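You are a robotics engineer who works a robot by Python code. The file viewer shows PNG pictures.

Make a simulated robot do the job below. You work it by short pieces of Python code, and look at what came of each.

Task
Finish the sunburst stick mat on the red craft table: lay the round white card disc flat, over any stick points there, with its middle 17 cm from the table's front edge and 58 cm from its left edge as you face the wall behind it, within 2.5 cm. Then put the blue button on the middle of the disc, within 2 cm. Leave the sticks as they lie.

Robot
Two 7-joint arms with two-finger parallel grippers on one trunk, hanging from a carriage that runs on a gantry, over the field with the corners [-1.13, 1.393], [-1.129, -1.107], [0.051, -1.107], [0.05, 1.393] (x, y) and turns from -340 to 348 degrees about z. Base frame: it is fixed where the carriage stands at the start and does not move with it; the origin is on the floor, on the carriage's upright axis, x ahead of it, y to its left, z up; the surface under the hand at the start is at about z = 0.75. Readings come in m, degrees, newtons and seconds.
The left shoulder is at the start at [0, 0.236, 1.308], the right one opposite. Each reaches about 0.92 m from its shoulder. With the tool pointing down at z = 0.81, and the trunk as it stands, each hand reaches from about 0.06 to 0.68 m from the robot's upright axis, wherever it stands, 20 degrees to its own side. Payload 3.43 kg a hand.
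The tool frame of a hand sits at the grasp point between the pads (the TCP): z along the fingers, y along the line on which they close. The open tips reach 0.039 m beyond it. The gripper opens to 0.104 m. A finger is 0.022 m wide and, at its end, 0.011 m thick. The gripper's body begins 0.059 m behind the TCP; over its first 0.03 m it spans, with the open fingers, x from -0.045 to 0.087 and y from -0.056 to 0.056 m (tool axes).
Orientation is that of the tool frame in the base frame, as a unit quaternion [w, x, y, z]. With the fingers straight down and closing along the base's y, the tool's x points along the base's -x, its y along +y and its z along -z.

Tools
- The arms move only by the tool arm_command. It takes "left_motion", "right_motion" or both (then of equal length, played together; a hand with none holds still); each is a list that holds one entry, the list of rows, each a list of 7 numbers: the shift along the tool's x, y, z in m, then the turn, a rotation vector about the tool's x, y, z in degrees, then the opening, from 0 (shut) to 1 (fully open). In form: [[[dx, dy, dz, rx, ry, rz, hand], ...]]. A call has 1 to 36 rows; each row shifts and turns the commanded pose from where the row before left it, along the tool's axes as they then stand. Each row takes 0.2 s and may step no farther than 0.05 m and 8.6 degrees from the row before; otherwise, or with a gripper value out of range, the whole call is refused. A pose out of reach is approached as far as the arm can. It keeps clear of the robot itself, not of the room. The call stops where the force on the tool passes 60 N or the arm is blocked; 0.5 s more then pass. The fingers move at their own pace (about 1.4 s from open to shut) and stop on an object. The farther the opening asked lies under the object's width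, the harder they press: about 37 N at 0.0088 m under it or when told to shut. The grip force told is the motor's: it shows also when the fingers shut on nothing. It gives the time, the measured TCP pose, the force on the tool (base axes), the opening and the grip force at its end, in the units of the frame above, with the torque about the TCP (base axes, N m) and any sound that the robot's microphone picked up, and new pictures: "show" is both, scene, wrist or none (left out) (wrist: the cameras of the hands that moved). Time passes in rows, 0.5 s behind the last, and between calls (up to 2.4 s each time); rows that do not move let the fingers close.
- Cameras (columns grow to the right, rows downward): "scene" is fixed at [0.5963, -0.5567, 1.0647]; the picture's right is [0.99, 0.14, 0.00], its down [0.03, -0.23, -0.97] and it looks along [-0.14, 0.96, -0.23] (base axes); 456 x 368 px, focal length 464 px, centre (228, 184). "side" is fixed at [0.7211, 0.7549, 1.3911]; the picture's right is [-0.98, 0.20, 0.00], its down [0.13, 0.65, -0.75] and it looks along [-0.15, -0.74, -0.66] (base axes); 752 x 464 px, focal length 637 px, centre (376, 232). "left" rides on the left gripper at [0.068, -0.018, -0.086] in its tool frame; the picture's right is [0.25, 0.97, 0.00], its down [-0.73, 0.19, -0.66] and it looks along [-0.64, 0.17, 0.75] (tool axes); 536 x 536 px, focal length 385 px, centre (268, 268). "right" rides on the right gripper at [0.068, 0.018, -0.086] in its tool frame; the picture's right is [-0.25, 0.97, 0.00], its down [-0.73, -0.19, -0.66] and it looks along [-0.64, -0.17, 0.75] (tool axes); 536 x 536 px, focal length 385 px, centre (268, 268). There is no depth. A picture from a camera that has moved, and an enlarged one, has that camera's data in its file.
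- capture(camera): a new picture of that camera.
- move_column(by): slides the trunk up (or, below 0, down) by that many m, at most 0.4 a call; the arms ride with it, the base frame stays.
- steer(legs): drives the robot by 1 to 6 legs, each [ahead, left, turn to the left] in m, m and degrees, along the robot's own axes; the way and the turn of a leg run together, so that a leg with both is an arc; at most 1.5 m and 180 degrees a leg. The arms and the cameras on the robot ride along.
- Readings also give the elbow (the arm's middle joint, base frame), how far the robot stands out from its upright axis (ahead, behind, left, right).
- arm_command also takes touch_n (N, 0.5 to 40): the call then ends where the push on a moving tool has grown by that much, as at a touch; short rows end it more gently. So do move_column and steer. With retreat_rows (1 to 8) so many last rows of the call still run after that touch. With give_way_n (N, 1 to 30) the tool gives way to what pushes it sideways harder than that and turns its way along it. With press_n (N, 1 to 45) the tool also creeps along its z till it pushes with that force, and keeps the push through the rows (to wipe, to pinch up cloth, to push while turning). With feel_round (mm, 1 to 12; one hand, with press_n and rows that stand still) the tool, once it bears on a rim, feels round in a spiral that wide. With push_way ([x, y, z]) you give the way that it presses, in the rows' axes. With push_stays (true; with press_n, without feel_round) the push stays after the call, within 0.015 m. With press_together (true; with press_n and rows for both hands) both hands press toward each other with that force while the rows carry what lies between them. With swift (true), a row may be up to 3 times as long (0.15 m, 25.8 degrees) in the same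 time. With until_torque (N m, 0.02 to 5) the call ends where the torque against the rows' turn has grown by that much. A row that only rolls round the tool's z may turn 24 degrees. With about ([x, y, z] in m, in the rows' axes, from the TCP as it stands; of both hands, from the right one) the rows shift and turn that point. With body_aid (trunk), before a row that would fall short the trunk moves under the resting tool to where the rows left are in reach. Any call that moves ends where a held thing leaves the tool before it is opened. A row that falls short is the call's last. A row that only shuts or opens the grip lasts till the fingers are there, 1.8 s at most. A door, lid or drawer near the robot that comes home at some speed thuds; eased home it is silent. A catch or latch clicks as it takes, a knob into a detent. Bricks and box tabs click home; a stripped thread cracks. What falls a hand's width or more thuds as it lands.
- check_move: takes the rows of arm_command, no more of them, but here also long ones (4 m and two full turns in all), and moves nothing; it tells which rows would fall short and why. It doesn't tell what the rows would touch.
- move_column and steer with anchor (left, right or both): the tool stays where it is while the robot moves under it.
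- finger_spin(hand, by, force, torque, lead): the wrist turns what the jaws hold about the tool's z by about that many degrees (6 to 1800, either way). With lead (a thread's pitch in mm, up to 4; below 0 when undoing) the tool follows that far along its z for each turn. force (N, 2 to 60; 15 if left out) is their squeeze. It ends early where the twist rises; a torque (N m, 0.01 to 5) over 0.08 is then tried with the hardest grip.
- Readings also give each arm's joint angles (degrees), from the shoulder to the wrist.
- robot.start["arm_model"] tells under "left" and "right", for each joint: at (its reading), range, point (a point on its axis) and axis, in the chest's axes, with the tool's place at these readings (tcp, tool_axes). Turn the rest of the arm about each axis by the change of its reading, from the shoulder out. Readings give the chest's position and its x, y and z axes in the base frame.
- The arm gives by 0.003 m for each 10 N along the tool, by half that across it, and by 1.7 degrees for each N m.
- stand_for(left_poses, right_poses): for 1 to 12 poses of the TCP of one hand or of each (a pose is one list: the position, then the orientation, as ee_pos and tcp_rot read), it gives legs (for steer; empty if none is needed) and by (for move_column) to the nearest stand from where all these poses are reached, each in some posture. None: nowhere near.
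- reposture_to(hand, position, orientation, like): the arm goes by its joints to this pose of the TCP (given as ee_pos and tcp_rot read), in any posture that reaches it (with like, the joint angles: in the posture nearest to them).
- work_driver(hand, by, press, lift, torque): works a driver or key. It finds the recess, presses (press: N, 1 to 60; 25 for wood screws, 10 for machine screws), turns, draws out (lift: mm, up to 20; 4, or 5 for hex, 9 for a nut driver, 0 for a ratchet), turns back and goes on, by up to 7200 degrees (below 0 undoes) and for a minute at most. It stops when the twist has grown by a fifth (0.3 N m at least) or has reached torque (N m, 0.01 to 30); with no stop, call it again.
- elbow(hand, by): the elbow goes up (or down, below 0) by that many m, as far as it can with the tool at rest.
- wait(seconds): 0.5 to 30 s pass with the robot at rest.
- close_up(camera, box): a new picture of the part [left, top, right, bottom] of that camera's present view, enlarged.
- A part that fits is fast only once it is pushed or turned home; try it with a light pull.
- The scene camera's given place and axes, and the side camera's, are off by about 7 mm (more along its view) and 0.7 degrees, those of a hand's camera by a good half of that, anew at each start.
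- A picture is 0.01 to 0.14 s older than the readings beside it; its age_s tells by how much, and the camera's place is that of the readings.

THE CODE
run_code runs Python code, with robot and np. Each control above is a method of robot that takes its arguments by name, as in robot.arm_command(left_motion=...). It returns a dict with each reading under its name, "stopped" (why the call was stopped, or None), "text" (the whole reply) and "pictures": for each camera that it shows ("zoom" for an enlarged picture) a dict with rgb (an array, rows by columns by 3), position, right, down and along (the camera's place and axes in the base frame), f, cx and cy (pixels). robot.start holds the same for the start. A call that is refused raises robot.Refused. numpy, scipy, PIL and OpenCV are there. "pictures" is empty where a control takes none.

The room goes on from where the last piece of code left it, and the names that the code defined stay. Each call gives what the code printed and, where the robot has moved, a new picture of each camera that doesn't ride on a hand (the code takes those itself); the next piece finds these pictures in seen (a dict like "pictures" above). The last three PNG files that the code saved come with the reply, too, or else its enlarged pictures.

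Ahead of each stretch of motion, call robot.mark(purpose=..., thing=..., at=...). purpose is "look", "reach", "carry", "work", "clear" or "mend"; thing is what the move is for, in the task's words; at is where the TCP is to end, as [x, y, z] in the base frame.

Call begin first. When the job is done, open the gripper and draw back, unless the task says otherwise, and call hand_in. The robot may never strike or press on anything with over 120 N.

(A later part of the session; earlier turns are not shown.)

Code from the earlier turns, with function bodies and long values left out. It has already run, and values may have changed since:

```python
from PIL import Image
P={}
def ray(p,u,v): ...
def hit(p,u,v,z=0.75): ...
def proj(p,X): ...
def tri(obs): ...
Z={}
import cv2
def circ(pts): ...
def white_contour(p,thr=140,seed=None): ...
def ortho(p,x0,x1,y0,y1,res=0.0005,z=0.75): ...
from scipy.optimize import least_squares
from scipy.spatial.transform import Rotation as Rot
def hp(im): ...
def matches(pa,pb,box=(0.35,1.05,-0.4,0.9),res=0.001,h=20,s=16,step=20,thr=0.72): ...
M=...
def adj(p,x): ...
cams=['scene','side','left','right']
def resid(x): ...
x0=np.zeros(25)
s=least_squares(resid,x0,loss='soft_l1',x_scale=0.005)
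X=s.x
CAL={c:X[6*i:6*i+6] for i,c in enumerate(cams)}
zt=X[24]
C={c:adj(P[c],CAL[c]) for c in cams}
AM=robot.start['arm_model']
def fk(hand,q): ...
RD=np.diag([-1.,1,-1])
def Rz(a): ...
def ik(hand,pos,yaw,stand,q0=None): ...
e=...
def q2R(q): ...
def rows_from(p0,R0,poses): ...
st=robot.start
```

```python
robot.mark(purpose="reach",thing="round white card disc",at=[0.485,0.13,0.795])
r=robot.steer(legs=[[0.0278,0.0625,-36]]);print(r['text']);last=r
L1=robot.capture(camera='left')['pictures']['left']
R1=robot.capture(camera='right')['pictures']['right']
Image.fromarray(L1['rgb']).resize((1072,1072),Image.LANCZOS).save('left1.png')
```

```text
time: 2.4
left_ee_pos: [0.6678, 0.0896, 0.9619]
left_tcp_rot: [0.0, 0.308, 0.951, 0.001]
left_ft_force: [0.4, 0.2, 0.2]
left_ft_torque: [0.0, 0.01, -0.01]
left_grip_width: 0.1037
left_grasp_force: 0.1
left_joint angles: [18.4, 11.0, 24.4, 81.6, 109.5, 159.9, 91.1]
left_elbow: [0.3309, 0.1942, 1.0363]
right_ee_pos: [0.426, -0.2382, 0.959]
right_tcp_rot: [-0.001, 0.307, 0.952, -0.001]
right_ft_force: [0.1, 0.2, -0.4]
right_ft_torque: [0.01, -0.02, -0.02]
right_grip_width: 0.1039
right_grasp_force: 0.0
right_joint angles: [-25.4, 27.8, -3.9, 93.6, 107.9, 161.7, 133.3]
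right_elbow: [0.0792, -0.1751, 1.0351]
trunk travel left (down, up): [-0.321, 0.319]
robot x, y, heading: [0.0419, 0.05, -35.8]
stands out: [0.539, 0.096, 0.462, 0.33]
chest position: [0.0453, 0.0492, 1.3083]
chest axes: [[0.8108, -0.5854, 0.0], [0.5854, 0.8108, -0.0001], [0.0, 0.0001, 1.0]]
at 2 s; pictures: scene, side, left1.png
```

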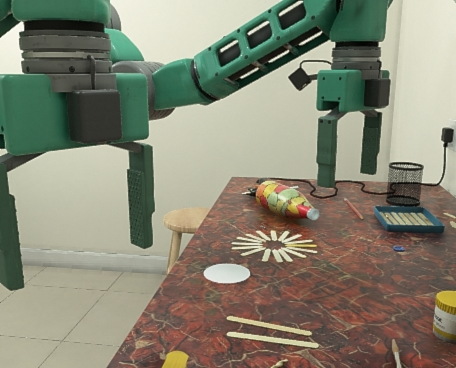

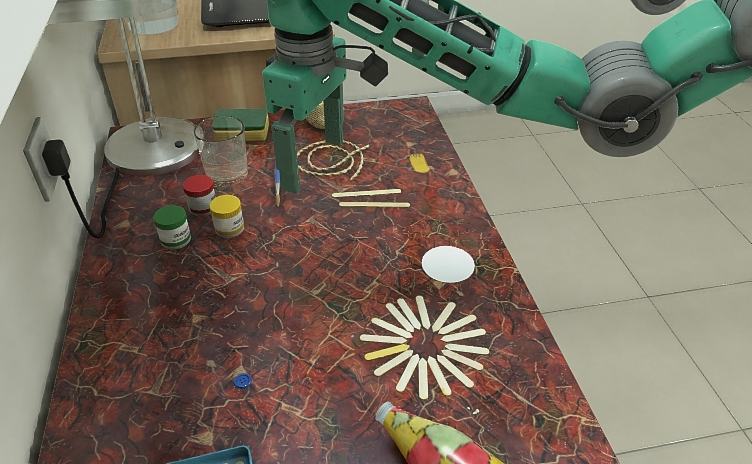

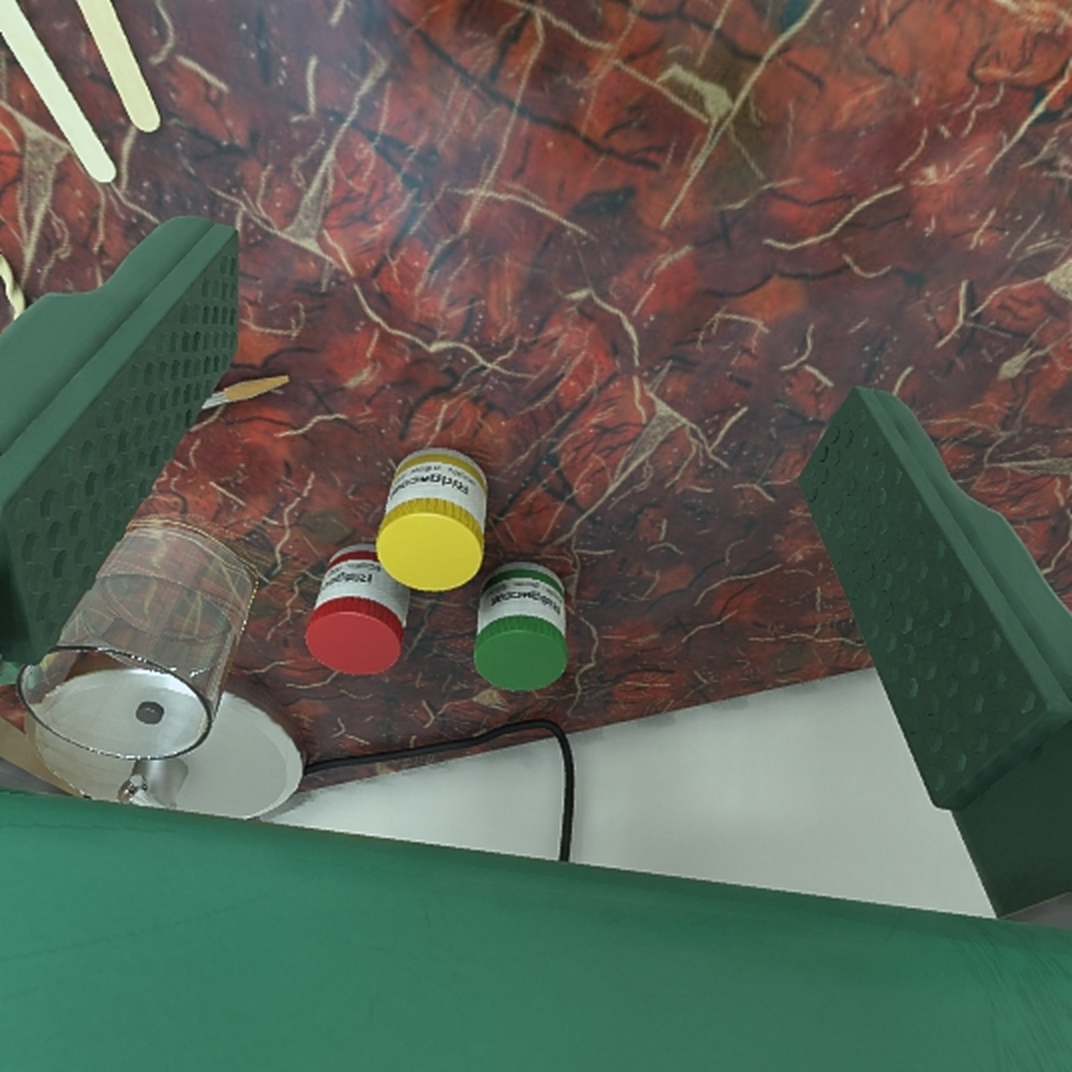

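```python
V={c:(c,P[c]) for c in cams}
V['L1']=('left',L1);V['R1']=('right',R1)
for a,b in [('side','L1'),('side','R1'),('right','L1'),('right','R1')]:
    M[(a,b)]=matches(V[a][1],V[b][1])
print({k:len(v) for k,v in M.items()})
def hitv(p,uv,z):
    uv=np.array(uv).reshape(-1,2)
    d=p['along']+np.outer((uv[:,0]-p['cx'])/p['f'],p['right'])+np.outer((uv[:,1]-p['cy'])/p['f'],p['down'])
    return p['position']+d*((z-p['position'][2])/d[:,2])[:,None]
def bundle(zprior=(0.75,0.005)):
    hv=[k for k in V if V[k][0] in('left','right')]
    MM={k:(np.array([a for a,b in m]),np.array([b for a,b in m])) for k,m in M.items() if len(m)}
    def views(x):
        C={k:adj(V[k][1],x[6*cams.index(V[k][0]):][:6]) for k in V}
        for i,k in enumerate(hv): C[k]=adj(C[k],x[25+6*i:31+6*i])
        return C
    def res(x):
        C=views(x);z=x[24];o=[]
        for (a,b),(ua,ub) in MM.items(): o.append(((hitv(C[a],ua,z)-hitv(C[b],ub,z))[:,:2]/0.0007).ravel())
        for i in range(4):
            k=1 if i<2 else 0.6
            o+=[x[6*i:6*i+3]/(0.006*k),x[6*i+3:6*i+6]/np.radians(0.5*k)]
        for i in range(len(hv)): o+=[x[25+6*i:28+6*i]/0.0007,x[28+6*i:31+6*i]/0.0015]
        o.append([(z-zprior[0])/zprior[1]])
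        return np.concatenate(o)
    x0=np.zeros(25+6*len(hv));x0[24]=zprior[0]
    s=least_squares(res,x0,loss='soft_l1',f_scale=2,x_scale=0.005)
    return {c:s.x[6*i:6*i+6] for i,c in enumerate(cams)},s.x[24],views(s.x),np.median(np.abs(s.fun))*.7
def report():
    for c in CAL: print(c,CAL[c])
    print('z',zt,'res',e)
    for nm,p in [('scene',Z['sc_disc']),('side',Z['si_disc'])]:
        print(nm,circ(hitv(adj(p,CAL[nm]),white_contour(p),zt+.0005)))
    print('btn',hit(adj(Z['si_btn'],CAL['side']),374,228,zt+.003),hit(C['left'],100,319.5,zt+.003))
    print('ring',hit(C['side'],425,343.5,zt+.002),hit(C['scene'],274,245,zt+.002))
    print('front',hit(C['side'],428.5,97,zt),hit(C['side'],619,463,zt),hit(C['scene'],107,367,zt))
    print('left',hit(adj(Z['sc_corner'],CAL['scene']),162,119,zt),hit(adj(Z['sc_corner2'],CAL['scene']),345,160,zt),hit(C['left'],*proj(P['left'],[.95,.857,.75]),zt))
CAL,zt,C,e=bundle();report()
```

```text
{('side', 'left'): 96, ('side', 'right'): 198, ('side', 'scene'): 249, ('left', 'scene'): 55, ('right', 'scene'): 77, ('side', 'L1'): 181, ('side', 'R1'): 44, ('right', 'L1'): 119, ('right', 'R1'): 4}
scene [-0.0251 -0.007   0.0244 -0.0043 -0.009  -0.0013]
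side [ 0.0272 -0.0162  0.0592  0.0002 -0.0002 -0.0032]
left [-0.023  -0.0216 -0.0059  0.0017 -0.002  -0.0049]
right [-0.0007 -0.0171 -0.0002  0.0052 -0.0082  0.0033]
z 0.7638666508817927 res 0.1554601427730118
scene (array([0.4649, 0.1168]), np.float64(0.03534506648011179), np.float64(0.00018326597793862141))
side (array([0.465 , 0.1166]), np.float64(0.035378464630584805), np.float64(0.00010178125288490917))
btn [0.745  0.2563 0.7669] [0.7436 0.256  0.7669]
ring [0.5305 0.2441 0.7659] [0.5297 0.242  0.7659]
front [ 0.3748 -0.3274  0.7639] [0.3759 0.4291 0.7639] [ 0.3765 -0.1318  0.7639]
left [0.3755 0.7815 0.7639] [0.9481 0.7819 0.7639] [0.8871 0.7839 0.7639]
at 2 s; pictures: none, as the robot has not moved
```

```python
def projv(p,X):
    d=X-p['position'];zz=d@p['along']
    return np.c_[p['cx']+p['f']*(d@p['right'])/zz,p['cy']+p['f']*(d@p['down'])/zz]
def bundle(zprior=(0.75,0.005)):
    hv=[k for k in V if V[k][0] in('left','right')]
    MM={k:(np.array([a for a,b in m]),np.array([b for a,b in m])) for k,m in M.items() if len(m)>5}
    def views(x):
        C={k:adj(V[k][1],x[6*cams.index(V[k][0]):][:6]) for k in V}
        for i,k in enumerate(hv): C[k]=adj(C[k],x[25+6*i:31+6*i])
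        return C
    def res(x):
        C=views(x);z=x[24];o=[]
        for (a,b),(ua,ub) in MM.items():
            e=((projv(C[a],hitv(C[b],ub,z))-ua)/0.4).ravel()
            o.append(e/(1+(e/2)**2)**0.25)
        for i in range(4):
            k=1 if i<2 else 0.6
            o+=[x[6*i:6*i+3]/(0.006*k),x[6*i+3:6*i+6]/np.radians(0.5*k)]
        for i in range(len(hv)): o+=[x[25+6*i:28+6*i]/0.0007,x[28+6*i:31+6*i]/0.0015]
        o.append([(z-zprior[0])/zprior[1]])
        return np.concatenate(o)
    x0=np.zeros(25+6*len(hv));x0[24]=zprior[0]
    s=least_squares(res,x0,x_scale=0.005)
    print('sd z',np.sqrt(np.linalg.inv(s.jac.T@s.jac)[24,24]))
    return {c:s.x[6*i:6*i+6] for i,c in enumerate(cams)},s.x[24],views(s.x),np.median(np.abs(s.fun))*.4
CAL,zt,C,e=bundle();report()
```

```text
sd z 0.0022955921314447704
scene [-0.003  -0.0078 -0.0111 -0.0042 -0.0101 -0.0016]
side [ 0.0049 -0.0018  0.0008  0.0008 -0.0014 -0.0038]
left [-0.0037 -0.0008  0.0022  0.002  -0.0015 -0.006 ]
right [ 0.0056 -0.0014  0.0035  0.0048 -0.0077  0.0017]
z 0.7540086257183327 res 0.09618870561110014
scene (array([0.4845, 0.1271]), np.float64(0.03758196478111823), np.float64(0.00019311711704415318))
side (array([0.4846, 0.1268]), np.float64(0.037617066712549864), np.float64(0.00010678323336649294))
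btn [0.782  0.2756 0.757 ] [0.7808 0.2753 0.757 ]
ring [0.5541 0.2624 0.756 ] [0.5532 0.2606 0.756 ]
front [ 0.3892 -0.3457  0.754 ] [0.3896 0.459  0.754 ] [ 0.3908 -0.1374  0.754 ]
left [0.3886 0.8339 0.754 ] [0.9975 0.835  0.754 ] [0.9323 0.8367 0.754 ]
at 2 s; pictures: none, as the robot has not moved
```

```python
from scipy.spatial.transform import Slerp
from math import comb
W=0.104
def bez(ctrl,t):
    n=len(ctrl)-1
    return sum(comb(n,i)*np.outer((1-t)**(n-i)*t**i,ctrl[i]) for i in range(n+1))
def path(p0,R0,ctrl,R1,n,g):
    c=bez([np.array(p0,float)]+[np.array(k,float) for k in ctrl],np.linspace(0,1,400))
    s=np.r_[0,np.cumsum(np.linalg.norm(np.diff(c,axis=0),axis=1))];s/=max(s[-1],1e-9)
    t=np.arange(1,n+1)/n;u=3*t**2-2*t**3
    sl=Slerp([0,1],Rot.from_matrix([R0,R1]))
    gs=g if hasattr(g,'__len__') else [g]*n
    return [(np.array([np.interp(ui,s,c[:,k]) for k in range(3)]),sl(min(ui,1)).as_matrix(),gi) for ui,gi in zip(u,gs)]
def cur(): return np.array(last['left_ee_pos']),q2R(last['left_tcp_rot'])
def brief(r):
    print('stopped',r['stopped'],'t',r['time'])
    for k in ['left_ee_pos','left_tcp_rot','left_ft_force','left_ft_torque','left_grip_width','left_grasp_force','left_joint angles','chest position']: print(' ',k,r[k])
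    print('  tool z',q2R(r['left_tcp_rot'])[:,2],'tool y',q2R(r['left_tcp_rot'])[:,1])
    print('\n'.join(l for l in r['text'].splitlines() if not l.startswith(('left_','right_','time','trunk','robot x','stands','chest'))))
RG=Rz(-36)@RD
p0,R0=cur();tgt=np.array([0.4846,0.127,0.815])
rows=rows_from(p0,R0,path(p0,R0,[[0.56,0.112,0.93],tgt+[0,0,0.07],tgt],RG,12,0.090/W))
print(robot.check_move(left_motion=[rows])['text'])
robot.mark(purpose="reach",thing="round white card disc",at=[0.4846,0.127,0.815])
last=robot.arm_command(left_motion=[rows],show='wrist');brief(last)
L2=last['pictures']['left']
Image.fromarray(L2['rgb']).resize((1072,1072),Image.LANCZOS).save('left2.png')
z=robot.close_up(camera='scene',box=[178,215,278,295])['pictures']['zoom'];Z['sc2']=z
Image.fromarray(z['rgb']).resize((912,736),Image.LANCZOS).save('sc2.png')
```

```text
every row is in reach
stopped None t 5.1
  left_ee_pos [0.4845, 0.1269, 0.817]
  left_tcp_rot [0.0, 0.308, 0.951, 0.001]
  left_ft_force [0.4, 0.5, 0.1]
  left_ft_torque [-0.01, 0.03, 0.01]
  left_grip_width 0.09
  left_grasp_force 0.1
  left_joint angles [15.0, -25.4, 17.3, 108.8, 135.8, 125.6, 120.8]
  chest position [0.0468, 0.0505, 1.3097]
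  tool z [ 0.0006  0.0019 -1.    ] tool y [0.5862 0.8101 0.0019]
left joints allow a turn about the tool's z of: [300.0, -50.0]
at 5 s; pictures: scene, side, left2.png, sc2.png
```

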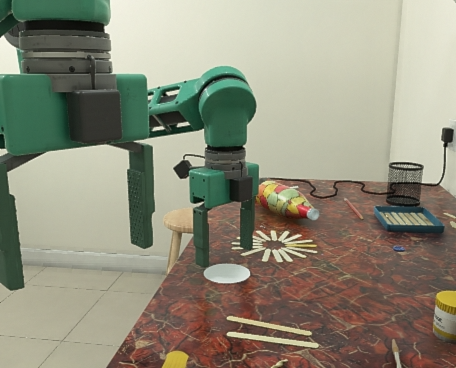

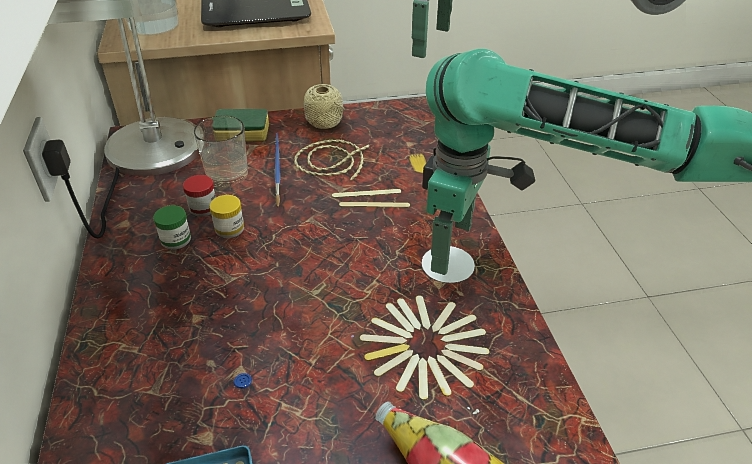

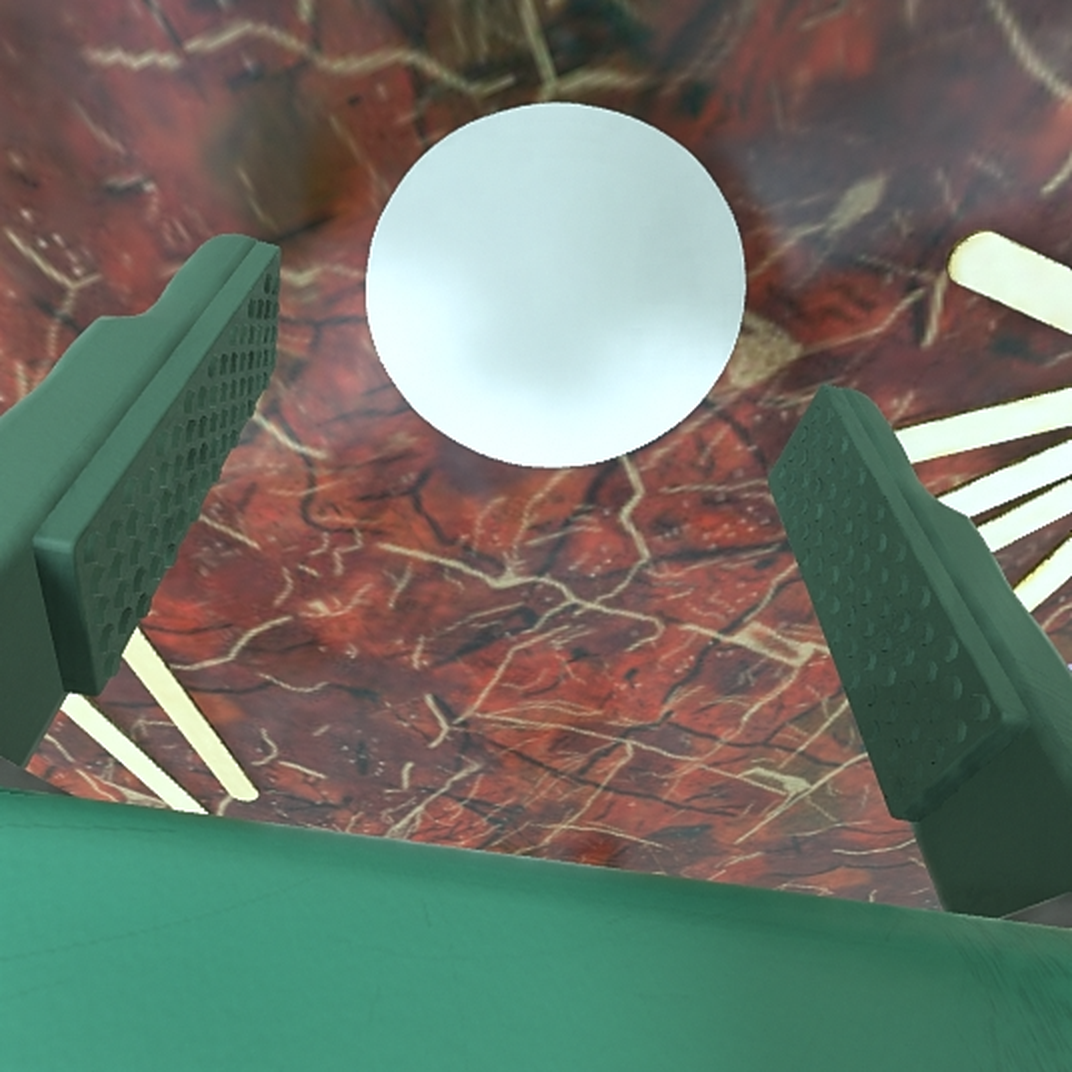

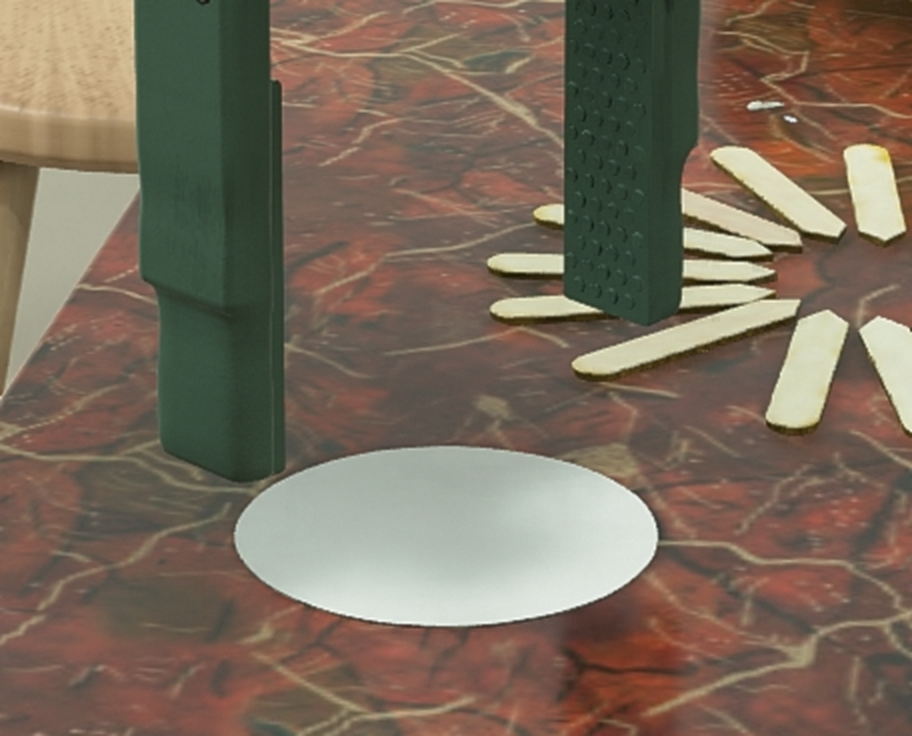

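```python
def disc_contour(p,seed,thr=140):
    im=p['rgb'].astype(int)
    m=((im[...,1]>thr)&(im[...,2]>thr)).astype(np.uint8)
    cs,_=cv2.findContours(m,cv2.RETR_EXTERNAL,cv2.CHAIN_APPROX_NONE)
    c=[c for c in cs if cv2.pointPolygonTest(c,(float(seed[0]),float(seed[1])),False)>=0][0]
    return c[:,0,:].astype(float)+0.5
V['L2']=('left',L2)
for a,b in [('side','L2'),('right','L2'),('L1','L2')]: M[(a,b)]=matches(V[a][1],V[b][1])
CAL,zt,C,e=bundle();report()
c=disc_contour(L2,(278,140))
for z in [0.750,zt,0.757]: print(z,circ(hitv(C['L2'],c,z+.0005)))
p0,R0=cur()
for sx in(1,-1):
  for sy in (-1,1):
    T=p0+R0@[sx*.011,sy*.045,.039]
    print(sx,sy,proj(C['L2'],T)*2,proj(adj(Z['sc2'],CAL['scene']),T)*2)
for uv in [(279,247),(829,385),(275,372),(769,477)]:
    print(R0.T@(hit(C['L2'],uv[0]/2,uv[1]/2,p0[2]-.039)-p0))
```

```text
sd z 0.0021517908990399265
scene [-0.0021 -0.0077 -0.0121 -0.0042 -0.0105 -0.0017]
side [ 0.0047 -0.0006 -0.0018  0.0009 -0.0017 -0.0041]
left [-0.0023 -0.0003  0.0027  0.0022 -0.0016 -0.0062]
right [ 0.006  -0.0013  0.0036  0.005  -0.0074  0.0013]
z 0.753247022041012 res 0.10201077134552533
scene (array([0.4849, 0.128 ]), np.float64(0.037681443593862766), np.float64(0.0001935133406406154))
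side (array([0.485 , 0.1277]), np.float64(0.03771727164983998), np.float64(0.00010679633353414636))
btn [0.7831 0.2771 0.7562] [0.782  0.2768 0.7562]
ring [0.5546 0.2637 0.7552] [0.5537 0.2619 0.7552]
front [ 0.3895 -0.3461  0.7532] [0.3896 0.4608 0.7532] [ 0.3911 -0.1372  0.7532]
left [0.3884 0.8366 0.7532] [0.9989 0.838  0.7532] [0.9335 0.8396 0.7532]
0.75 (array([0.4864, 0.1272]), np.float64(0.03859292750567741), np.float64(0.00014796652991551986))
0.753247022041012 (array([0.485 , 0.1277]), np.float64(0.037757061193703895), np.float64(0.00014476179149194878))
0.757 (array([0.4833, 0.1282]), np.float64(0.0367909489204048), np.float64(0.00014105768584804658))
1 -1 [298.9009 246.684 ] [213.7102 463.7141]
1 1 [812.2815 378.7478] [571.6361 323.5553]
-1 -1 [291.0351 366.7826] [301.0767 501.0972]
-1 1 [757.8218 474.9263] [658.9669 355.2348]
[ 0.0102 -0.048   0.0389]
[0.0106 0.0485 0.0391]
[-0.0127 -0.0477  0.0389]
[-0.0109  0.0474  0.0391]
at 5 s; pictures: none, as the robot has not moved
```

```python
for w,uvs in [(0.1037,[(238,230),(858,387),(236,355),(798,480)]),(0.090,[(279,247),(829,385),(275,372),(769,477)])]:
    for d in [0.031,0.035,0.039]:
        Q=np.array([R0.T@(hit(C['L2'],u/2,v/2,p0[2]-d)-p0) for u,v in uvs])
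        print(w,d,'width',round((Q[1,1]+Q[3,1]-Q[0,1]-Q[2,1])/2,4),'mid',Q.mean(0))
a=L1['rgb'];b=L2['rgb']
Image.fromarray(np.vstack([a[80:300],b[80:300]])).resize((1608,1320),Image.LANCZOS).save('cmp.png')
z=robot.close_up(camera='scene',box=[115,205,177,255])['pictures']['zoom']
Image.fromarray(z['rgb']).resize((912,736),Image.LANCZOS).save('tip.png')
```

```text
0.1037 0.031 width 0.1009 mid [ 0.0046 -0.0017  0.031 ]
0.1037 0.035 width 0.1044 mid [ 0.0025 -0.0011  0.035 ]
0.1037 0.039 width 0.1079 mid [ 0.0004 -0.0005  0.039 ]
0.09 0.031 width 0.0896 mid [ 0.0036 -0.0012  0.031 ]
0.09 0.035 width 0.0927 mid [ 0.0014 -0.0006  0.035 ]
0.09 0.039 width 0.0958 mid [-0.0007  0.0001  0.039 ]
at 5 s; pictures: cmp.png, tip.png
```

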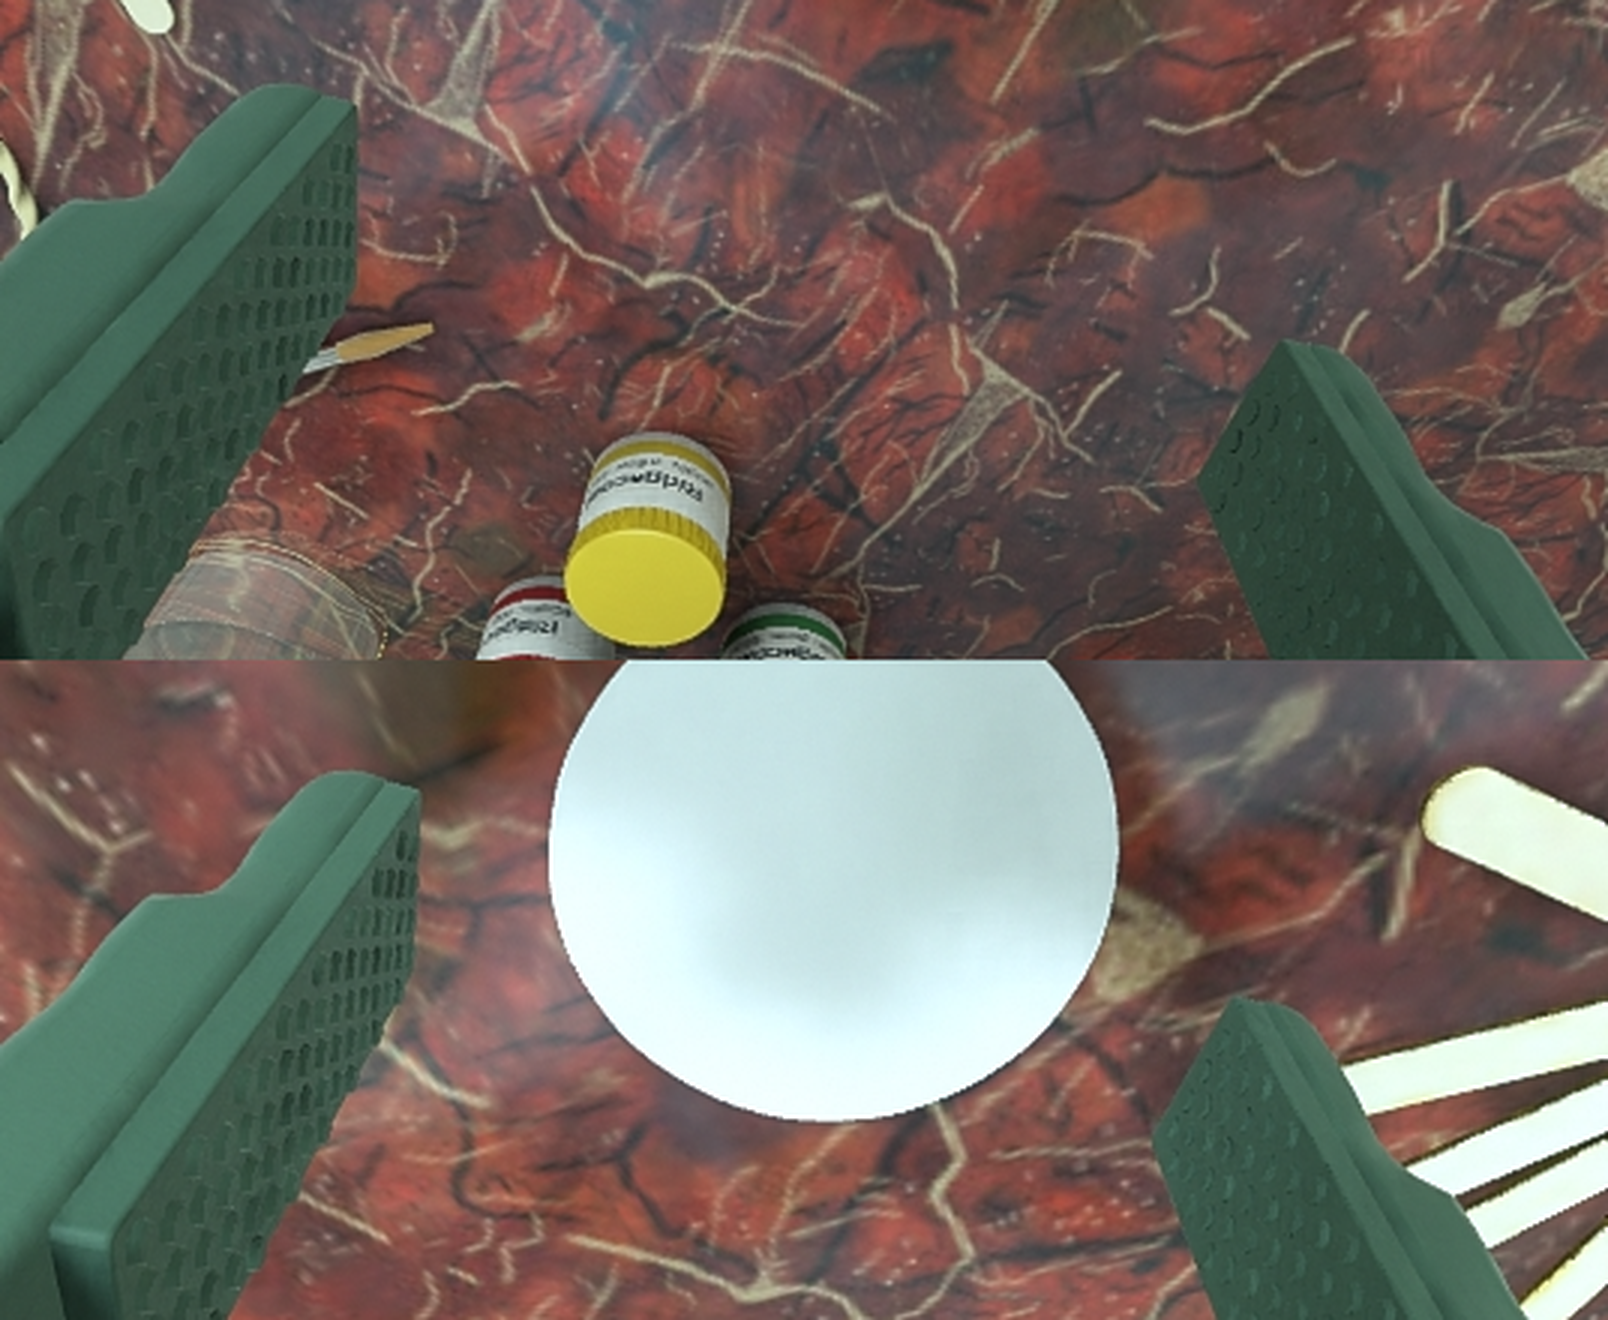

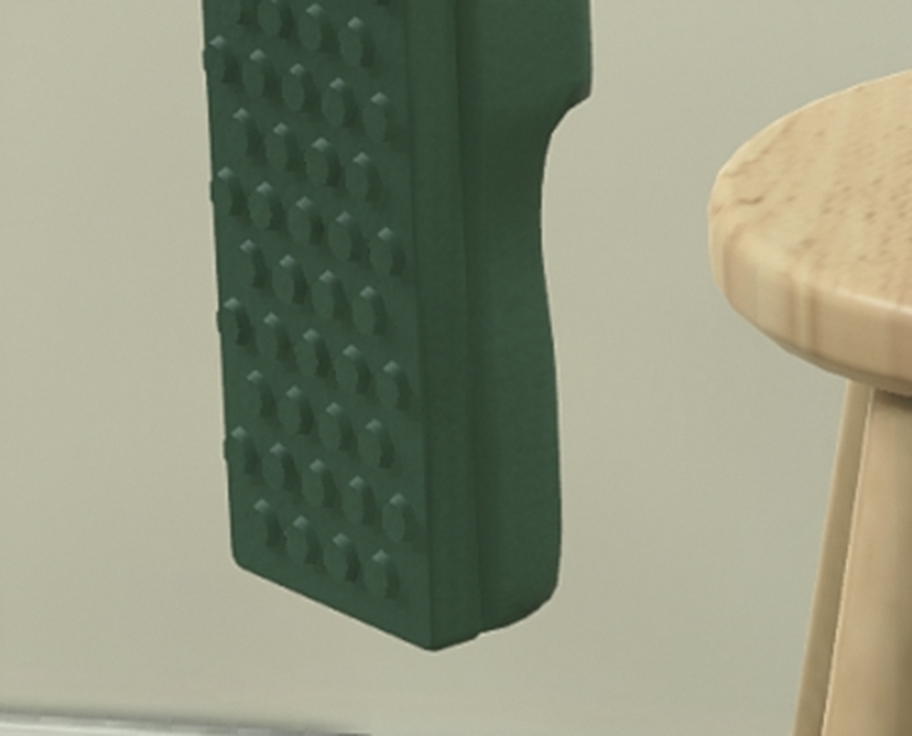

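```python
p0,R0=cur()
xy=np.array([0.4852,0.128])
zs=[0.814,0.809,0.804,0.799,0.796,0.794]+list(0.794-0.0013*np.arange(1,10))
poses=[(np.r_[p0[:2]+(xy-p0[:2])*min(1,(i+1)/3),z],RG,0.083/W) for i,z in enumerate(zs)]
robot.mark(purpose="reach",thing="round white card disc",at=[0.4852,0.128,0.788])
last=robot.arm_command(left_motion=[rows_from(p0,R0,poses)],touch_n=4,show='wrist');brief(last)
L3=last['pictures']['left']
Image.fromarray(L3['rgb']).resize((1072,1072),Image.LANCZOS).save('left3.png')
z=robot.close_up(camera='scene',box=[188,235,264,296])['pictures']['zoom'];Z['sc3']=z
Image.fromarray(z['rgb']).resize((912,736),Image.LANCZOS).save('sc3.png')
```

```text
stopped stopped in row 15 (left hand): the force on the tool changed by as much as was asked; the commanded pose now lies on the row's line, as far along as the tool got t 8.6
  left_ee_pos [0.4866, 0.127, 0.7862]
  left_tcp_rot [0.0, 0.308, 0.951, 0.001]
  left_ft_force [0.3, -0.3, -0.2]
  left_ft_torque [0.04, 0.01, -0.02]
  left_grip_width 0.0828
  left_grasp_force 0.0
  left_joint angles [15.2, -23.9, 14.5, 105.7, 139.8, 118.8, 124.6]
  chest position [0.0467, 0.0504, 1.3097]
  tool z [ 0.0006  0.0019 -1.    ] tool y [0.5862 0.8101 0.0019]
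left joints allow a turn about the tool's z of: [300.0, -40.0]
stopped in row 15 (left hand): the force on the tool changed by as much as was asked; the commanded pose now lies on the row's line, as far along as the tool got
at 9 s; pictures: scene, side, left3.png, sc3.png
```

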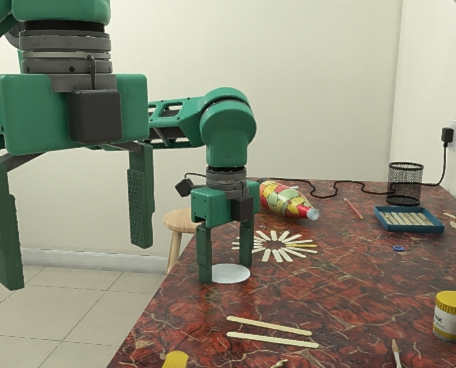

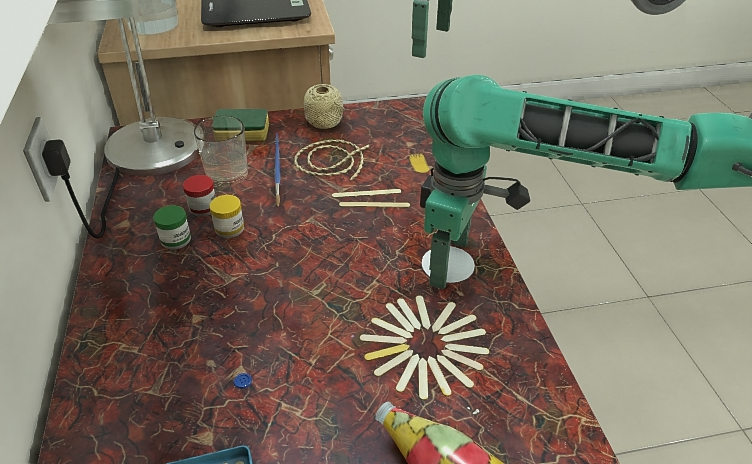

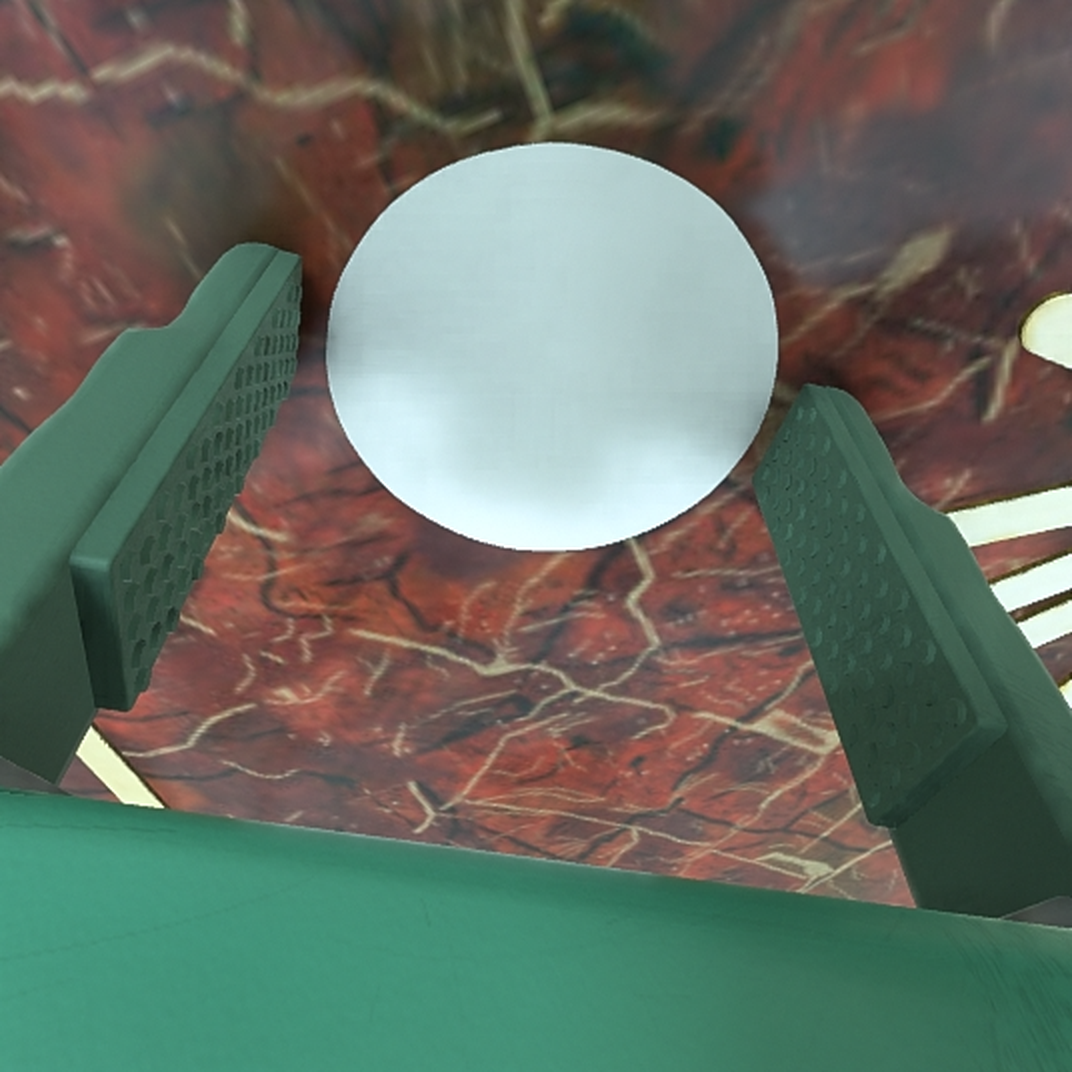

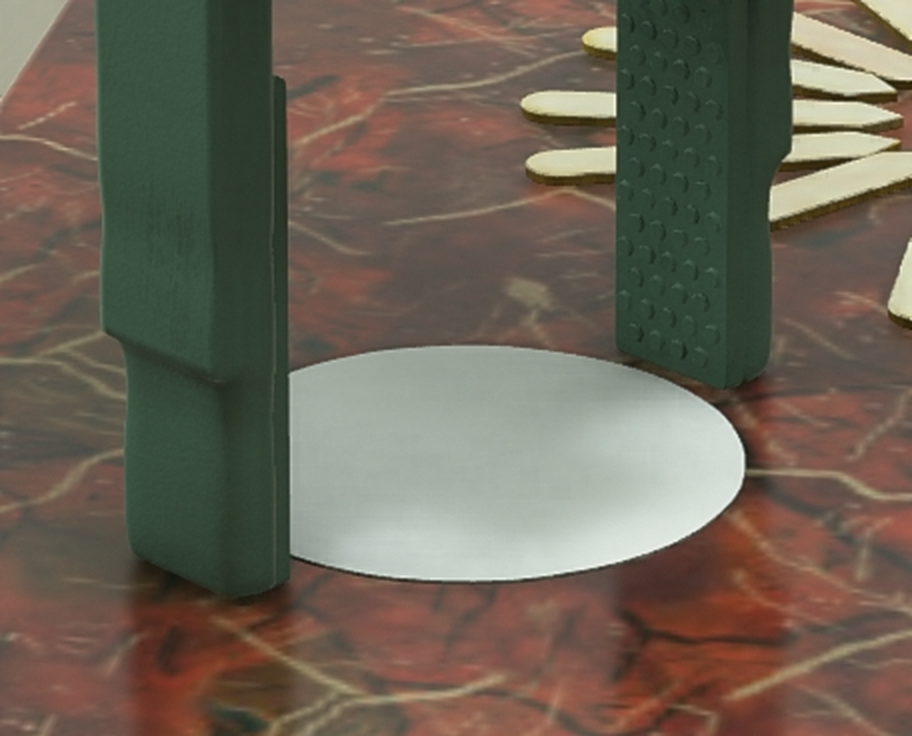

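```python
p0,R0=cur();ZTOUCH=p0[2]
c3=adj(L3,CAL['left'])
pts=(hitv(c3,disc_contour(L3,(276,175)),p0[2]-.0355)-p0)@R0
print('disc in tool',circ(pts))
Q=(hitv(c3,np.array([(301,256),(808,385),(296,380),(753,478)])/2,p0[2]-.036)-p0)@R0;print(Q)
g0=0.083/W;g1=0.0725/W
rows=[[0,0,0.0015,0,0,0,g0],[0,0,0.0012,0,0,0,g0],[0,0,0.0003,0,0,0,g1]]+[[0,0,0,0,0,0,g1]]*3
robot.mark(purpose="reach",thing="round white card disc",at=[0.4855,0.1275,0.784])
last=robot.arm_command(left_motion=[rows],show='wrist');brief(last)
L4=last['pictures']['left']
Image.fromarray(L4['rgb']).resize((1072,1072),Image.LANCZOS).save('left4.png')
z=robot.close_up(camera='scene',box=[188,235,264,296])['pictures']['zoom'];Z['sc4']=z
Image.fromarray(z['rgb']).resize((912,736),Image.LANCZOS).save('sc4.png')
```

```text
disc in tool (array([0.0013, 0.0002]), np.float64(0.03835445601997802), np.float64(0.00017387491283509305))
[[ 0.0128 -0.0432  0.0359]
 [ 0.0127  0.0432  0.0361]
 [-0.0095 -0.0427  0.0359]
 [-0.0082  0.0428  0.0361]]
stopped None t 10.2
  left_ee_pos [0.4863, 0.1288, 0.7852]
  left_tcp_rot [0.001, 0.308, 0.951, 0.0]
  left_ft_force [0.9, 1.6, 3.7]
  left_ft_torque [0.0, 0.03, 0.02]
  left_grip_width 0.075
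  left_grasp_force 7.6
  left_joint angles [15.2, -23.9, 14.3, 105.7, 140.1, 118.3, 124.9]
  chest position [0.047, 0.0507, 1.3097]
  tool z [ 0.0019 -0.0006 -1.    ] tool y [0.5862 0.8101 0.0006]
left joints allow a turn about the tool's z of: [300.0, -40.0]
at 10 s; pictures: scene, side, left4.png, sc4.png
```

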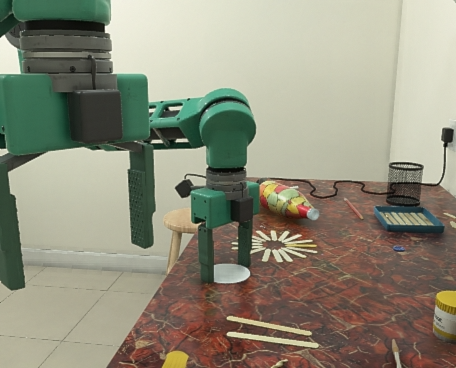

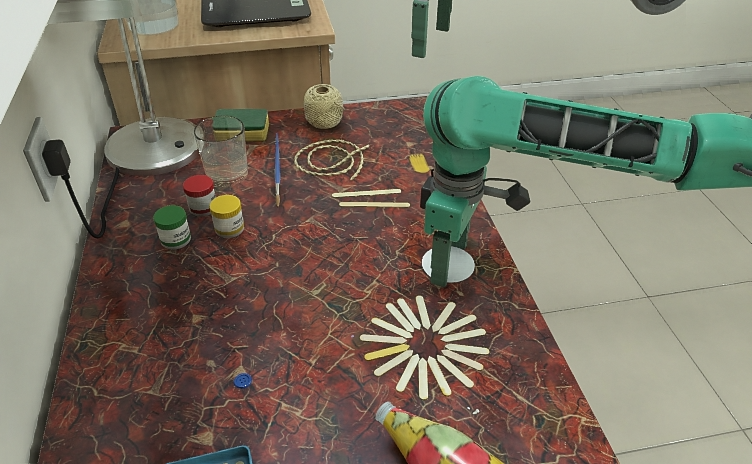

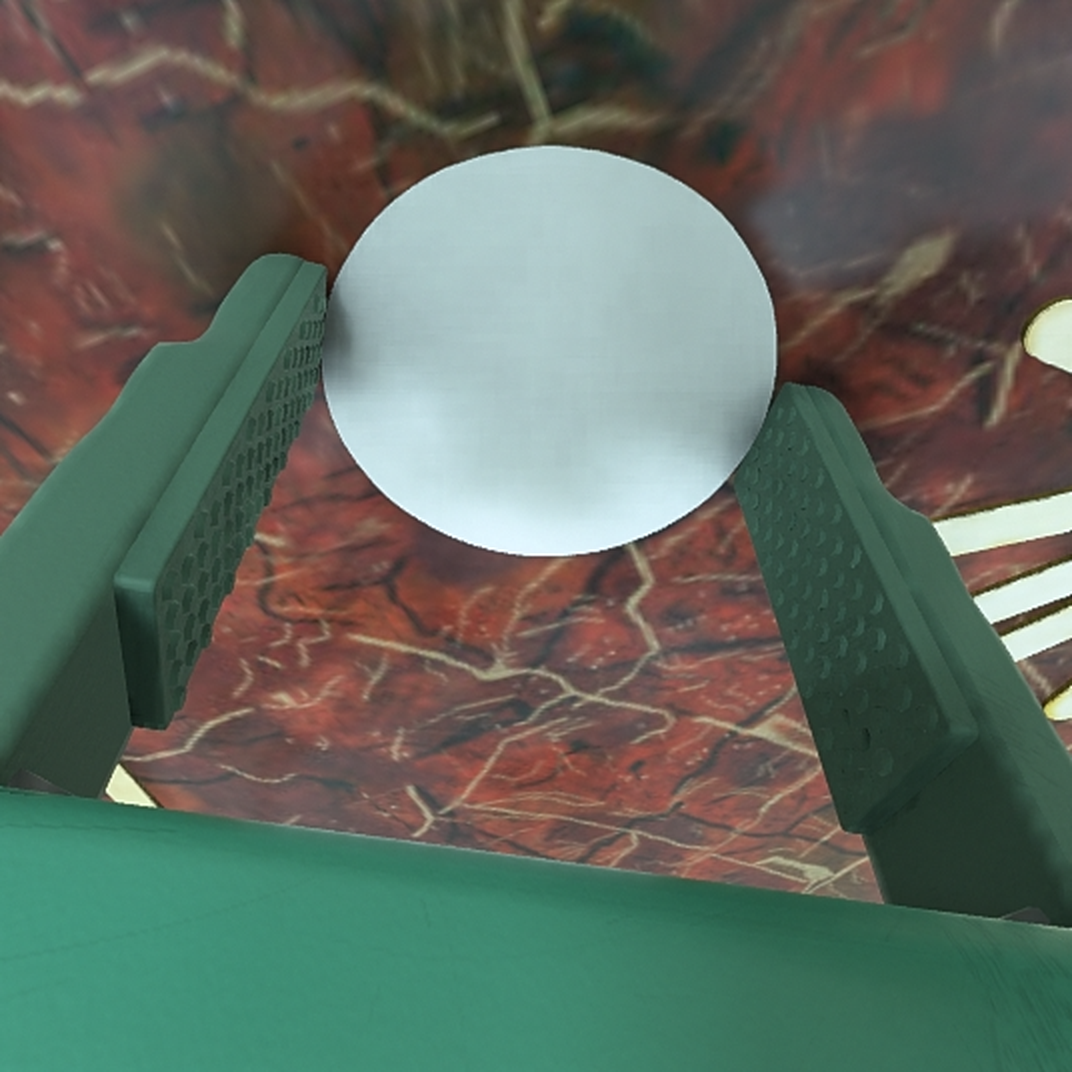

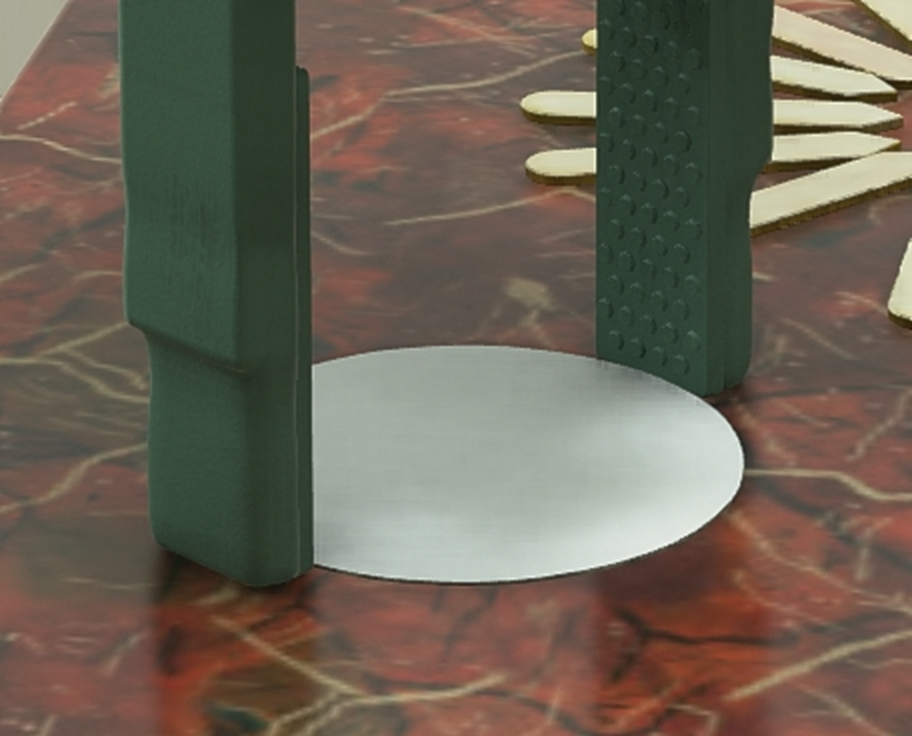

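```python
p0,R0=cur();ZG=p0[2]
robot.mark(purpose="carry",thing="round white card disc",at=[0.557,0.263,0.79])
rows=[[0,0,-d,0,0,0,g1] for d in [0.002,0.004,0.006,0.007,0.005,0.002]]
last=robot.arm_command(left_motion=[rows],show='wrist');brief(last)
L5=last['pictures']['left']
Image.fromarray(L5['rgb']).resize((1072,1072),Image.LANCZOS).save('left5.png')
z=robot.close_up(camera='scene',box=[188,225,264,286])['pictures']['zoom'];Z['sc5']=z
Image.fromarray(z['rgb']).resize((912,736),Image.LANCZOS).save('sc5.png')
V['L3']=('left',L3)
for a,b in [('side','L3')]: M[(a,b)]=matches(V[a][1],V[b][1])
CAL,zt,C,e=bundle((0.7505,0.0007));report()
```

```text
stopped None t 11.8
  left_ee_pos [0.4857, 0.1271, 0.8092]
  left_tcp_rot [0.0, 0.308, 0.951, 0.001]
  left_ft_force [0.1, -0.5, -0.8]
  left_ft_torque [0.0, -0.01, -0.01]
  left_grip_width 0.075
  left_grasp_force 7.6
  left_joint angles [15.2, -25.1, 16.5, 108.1, 137.0, 123.6, 121.8]
  chest position [0.0467, 0.0505, 1.3097]
  tool z [ 0.0006  0.0019 -1.    ] tool y [0.5862 0.8101 0.0019]
left joints allow a turn about the tool's z of: [300.0, -50.0]
sd z 0.0006705112387985138
scene [-0.0015 -0.0056 -0.0132 -0.0042 -0.0102 -0.0016]
side [ 0.0035  0.0013 -0.0024  0.0008 -0.0014 -0.0039]
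left [-0.0019 -0.0008  0.0045  0.0021 -0.0018 -0.0061]
right [ 0.0061 -0.002   0.0054  0.005  -0.0076  0.0016]
z 0.7507375686122877 res 0.10275496532821918
scene (array([0.4857, 0.1281]), np.float64(0.0377643566897065), np.float64(0.00019398680779169215))
side (array([0.4858, 0.1278]), np.float64(0.03779988072816928), np.float64(0.00010708072631858324))
btn [0.7846 0.2774 0.7537] [0.7835 0.2771 0.7537]
ring [0.5556 0.2641 0.7527] [0.5547 0.2623 0.7527]
front [ 0.39   -0.3469  0.7507] [0.3903 0.4616 0.7507] [ 0.3916 -0.1377  0.7507]
left [0.3892 0.8383 0.7507] [1.001  0.8396 0.7507] [0.9355 0.8412 0.7507]
at 12 s; pictures: scene, side, left5.png, sc5.png
```

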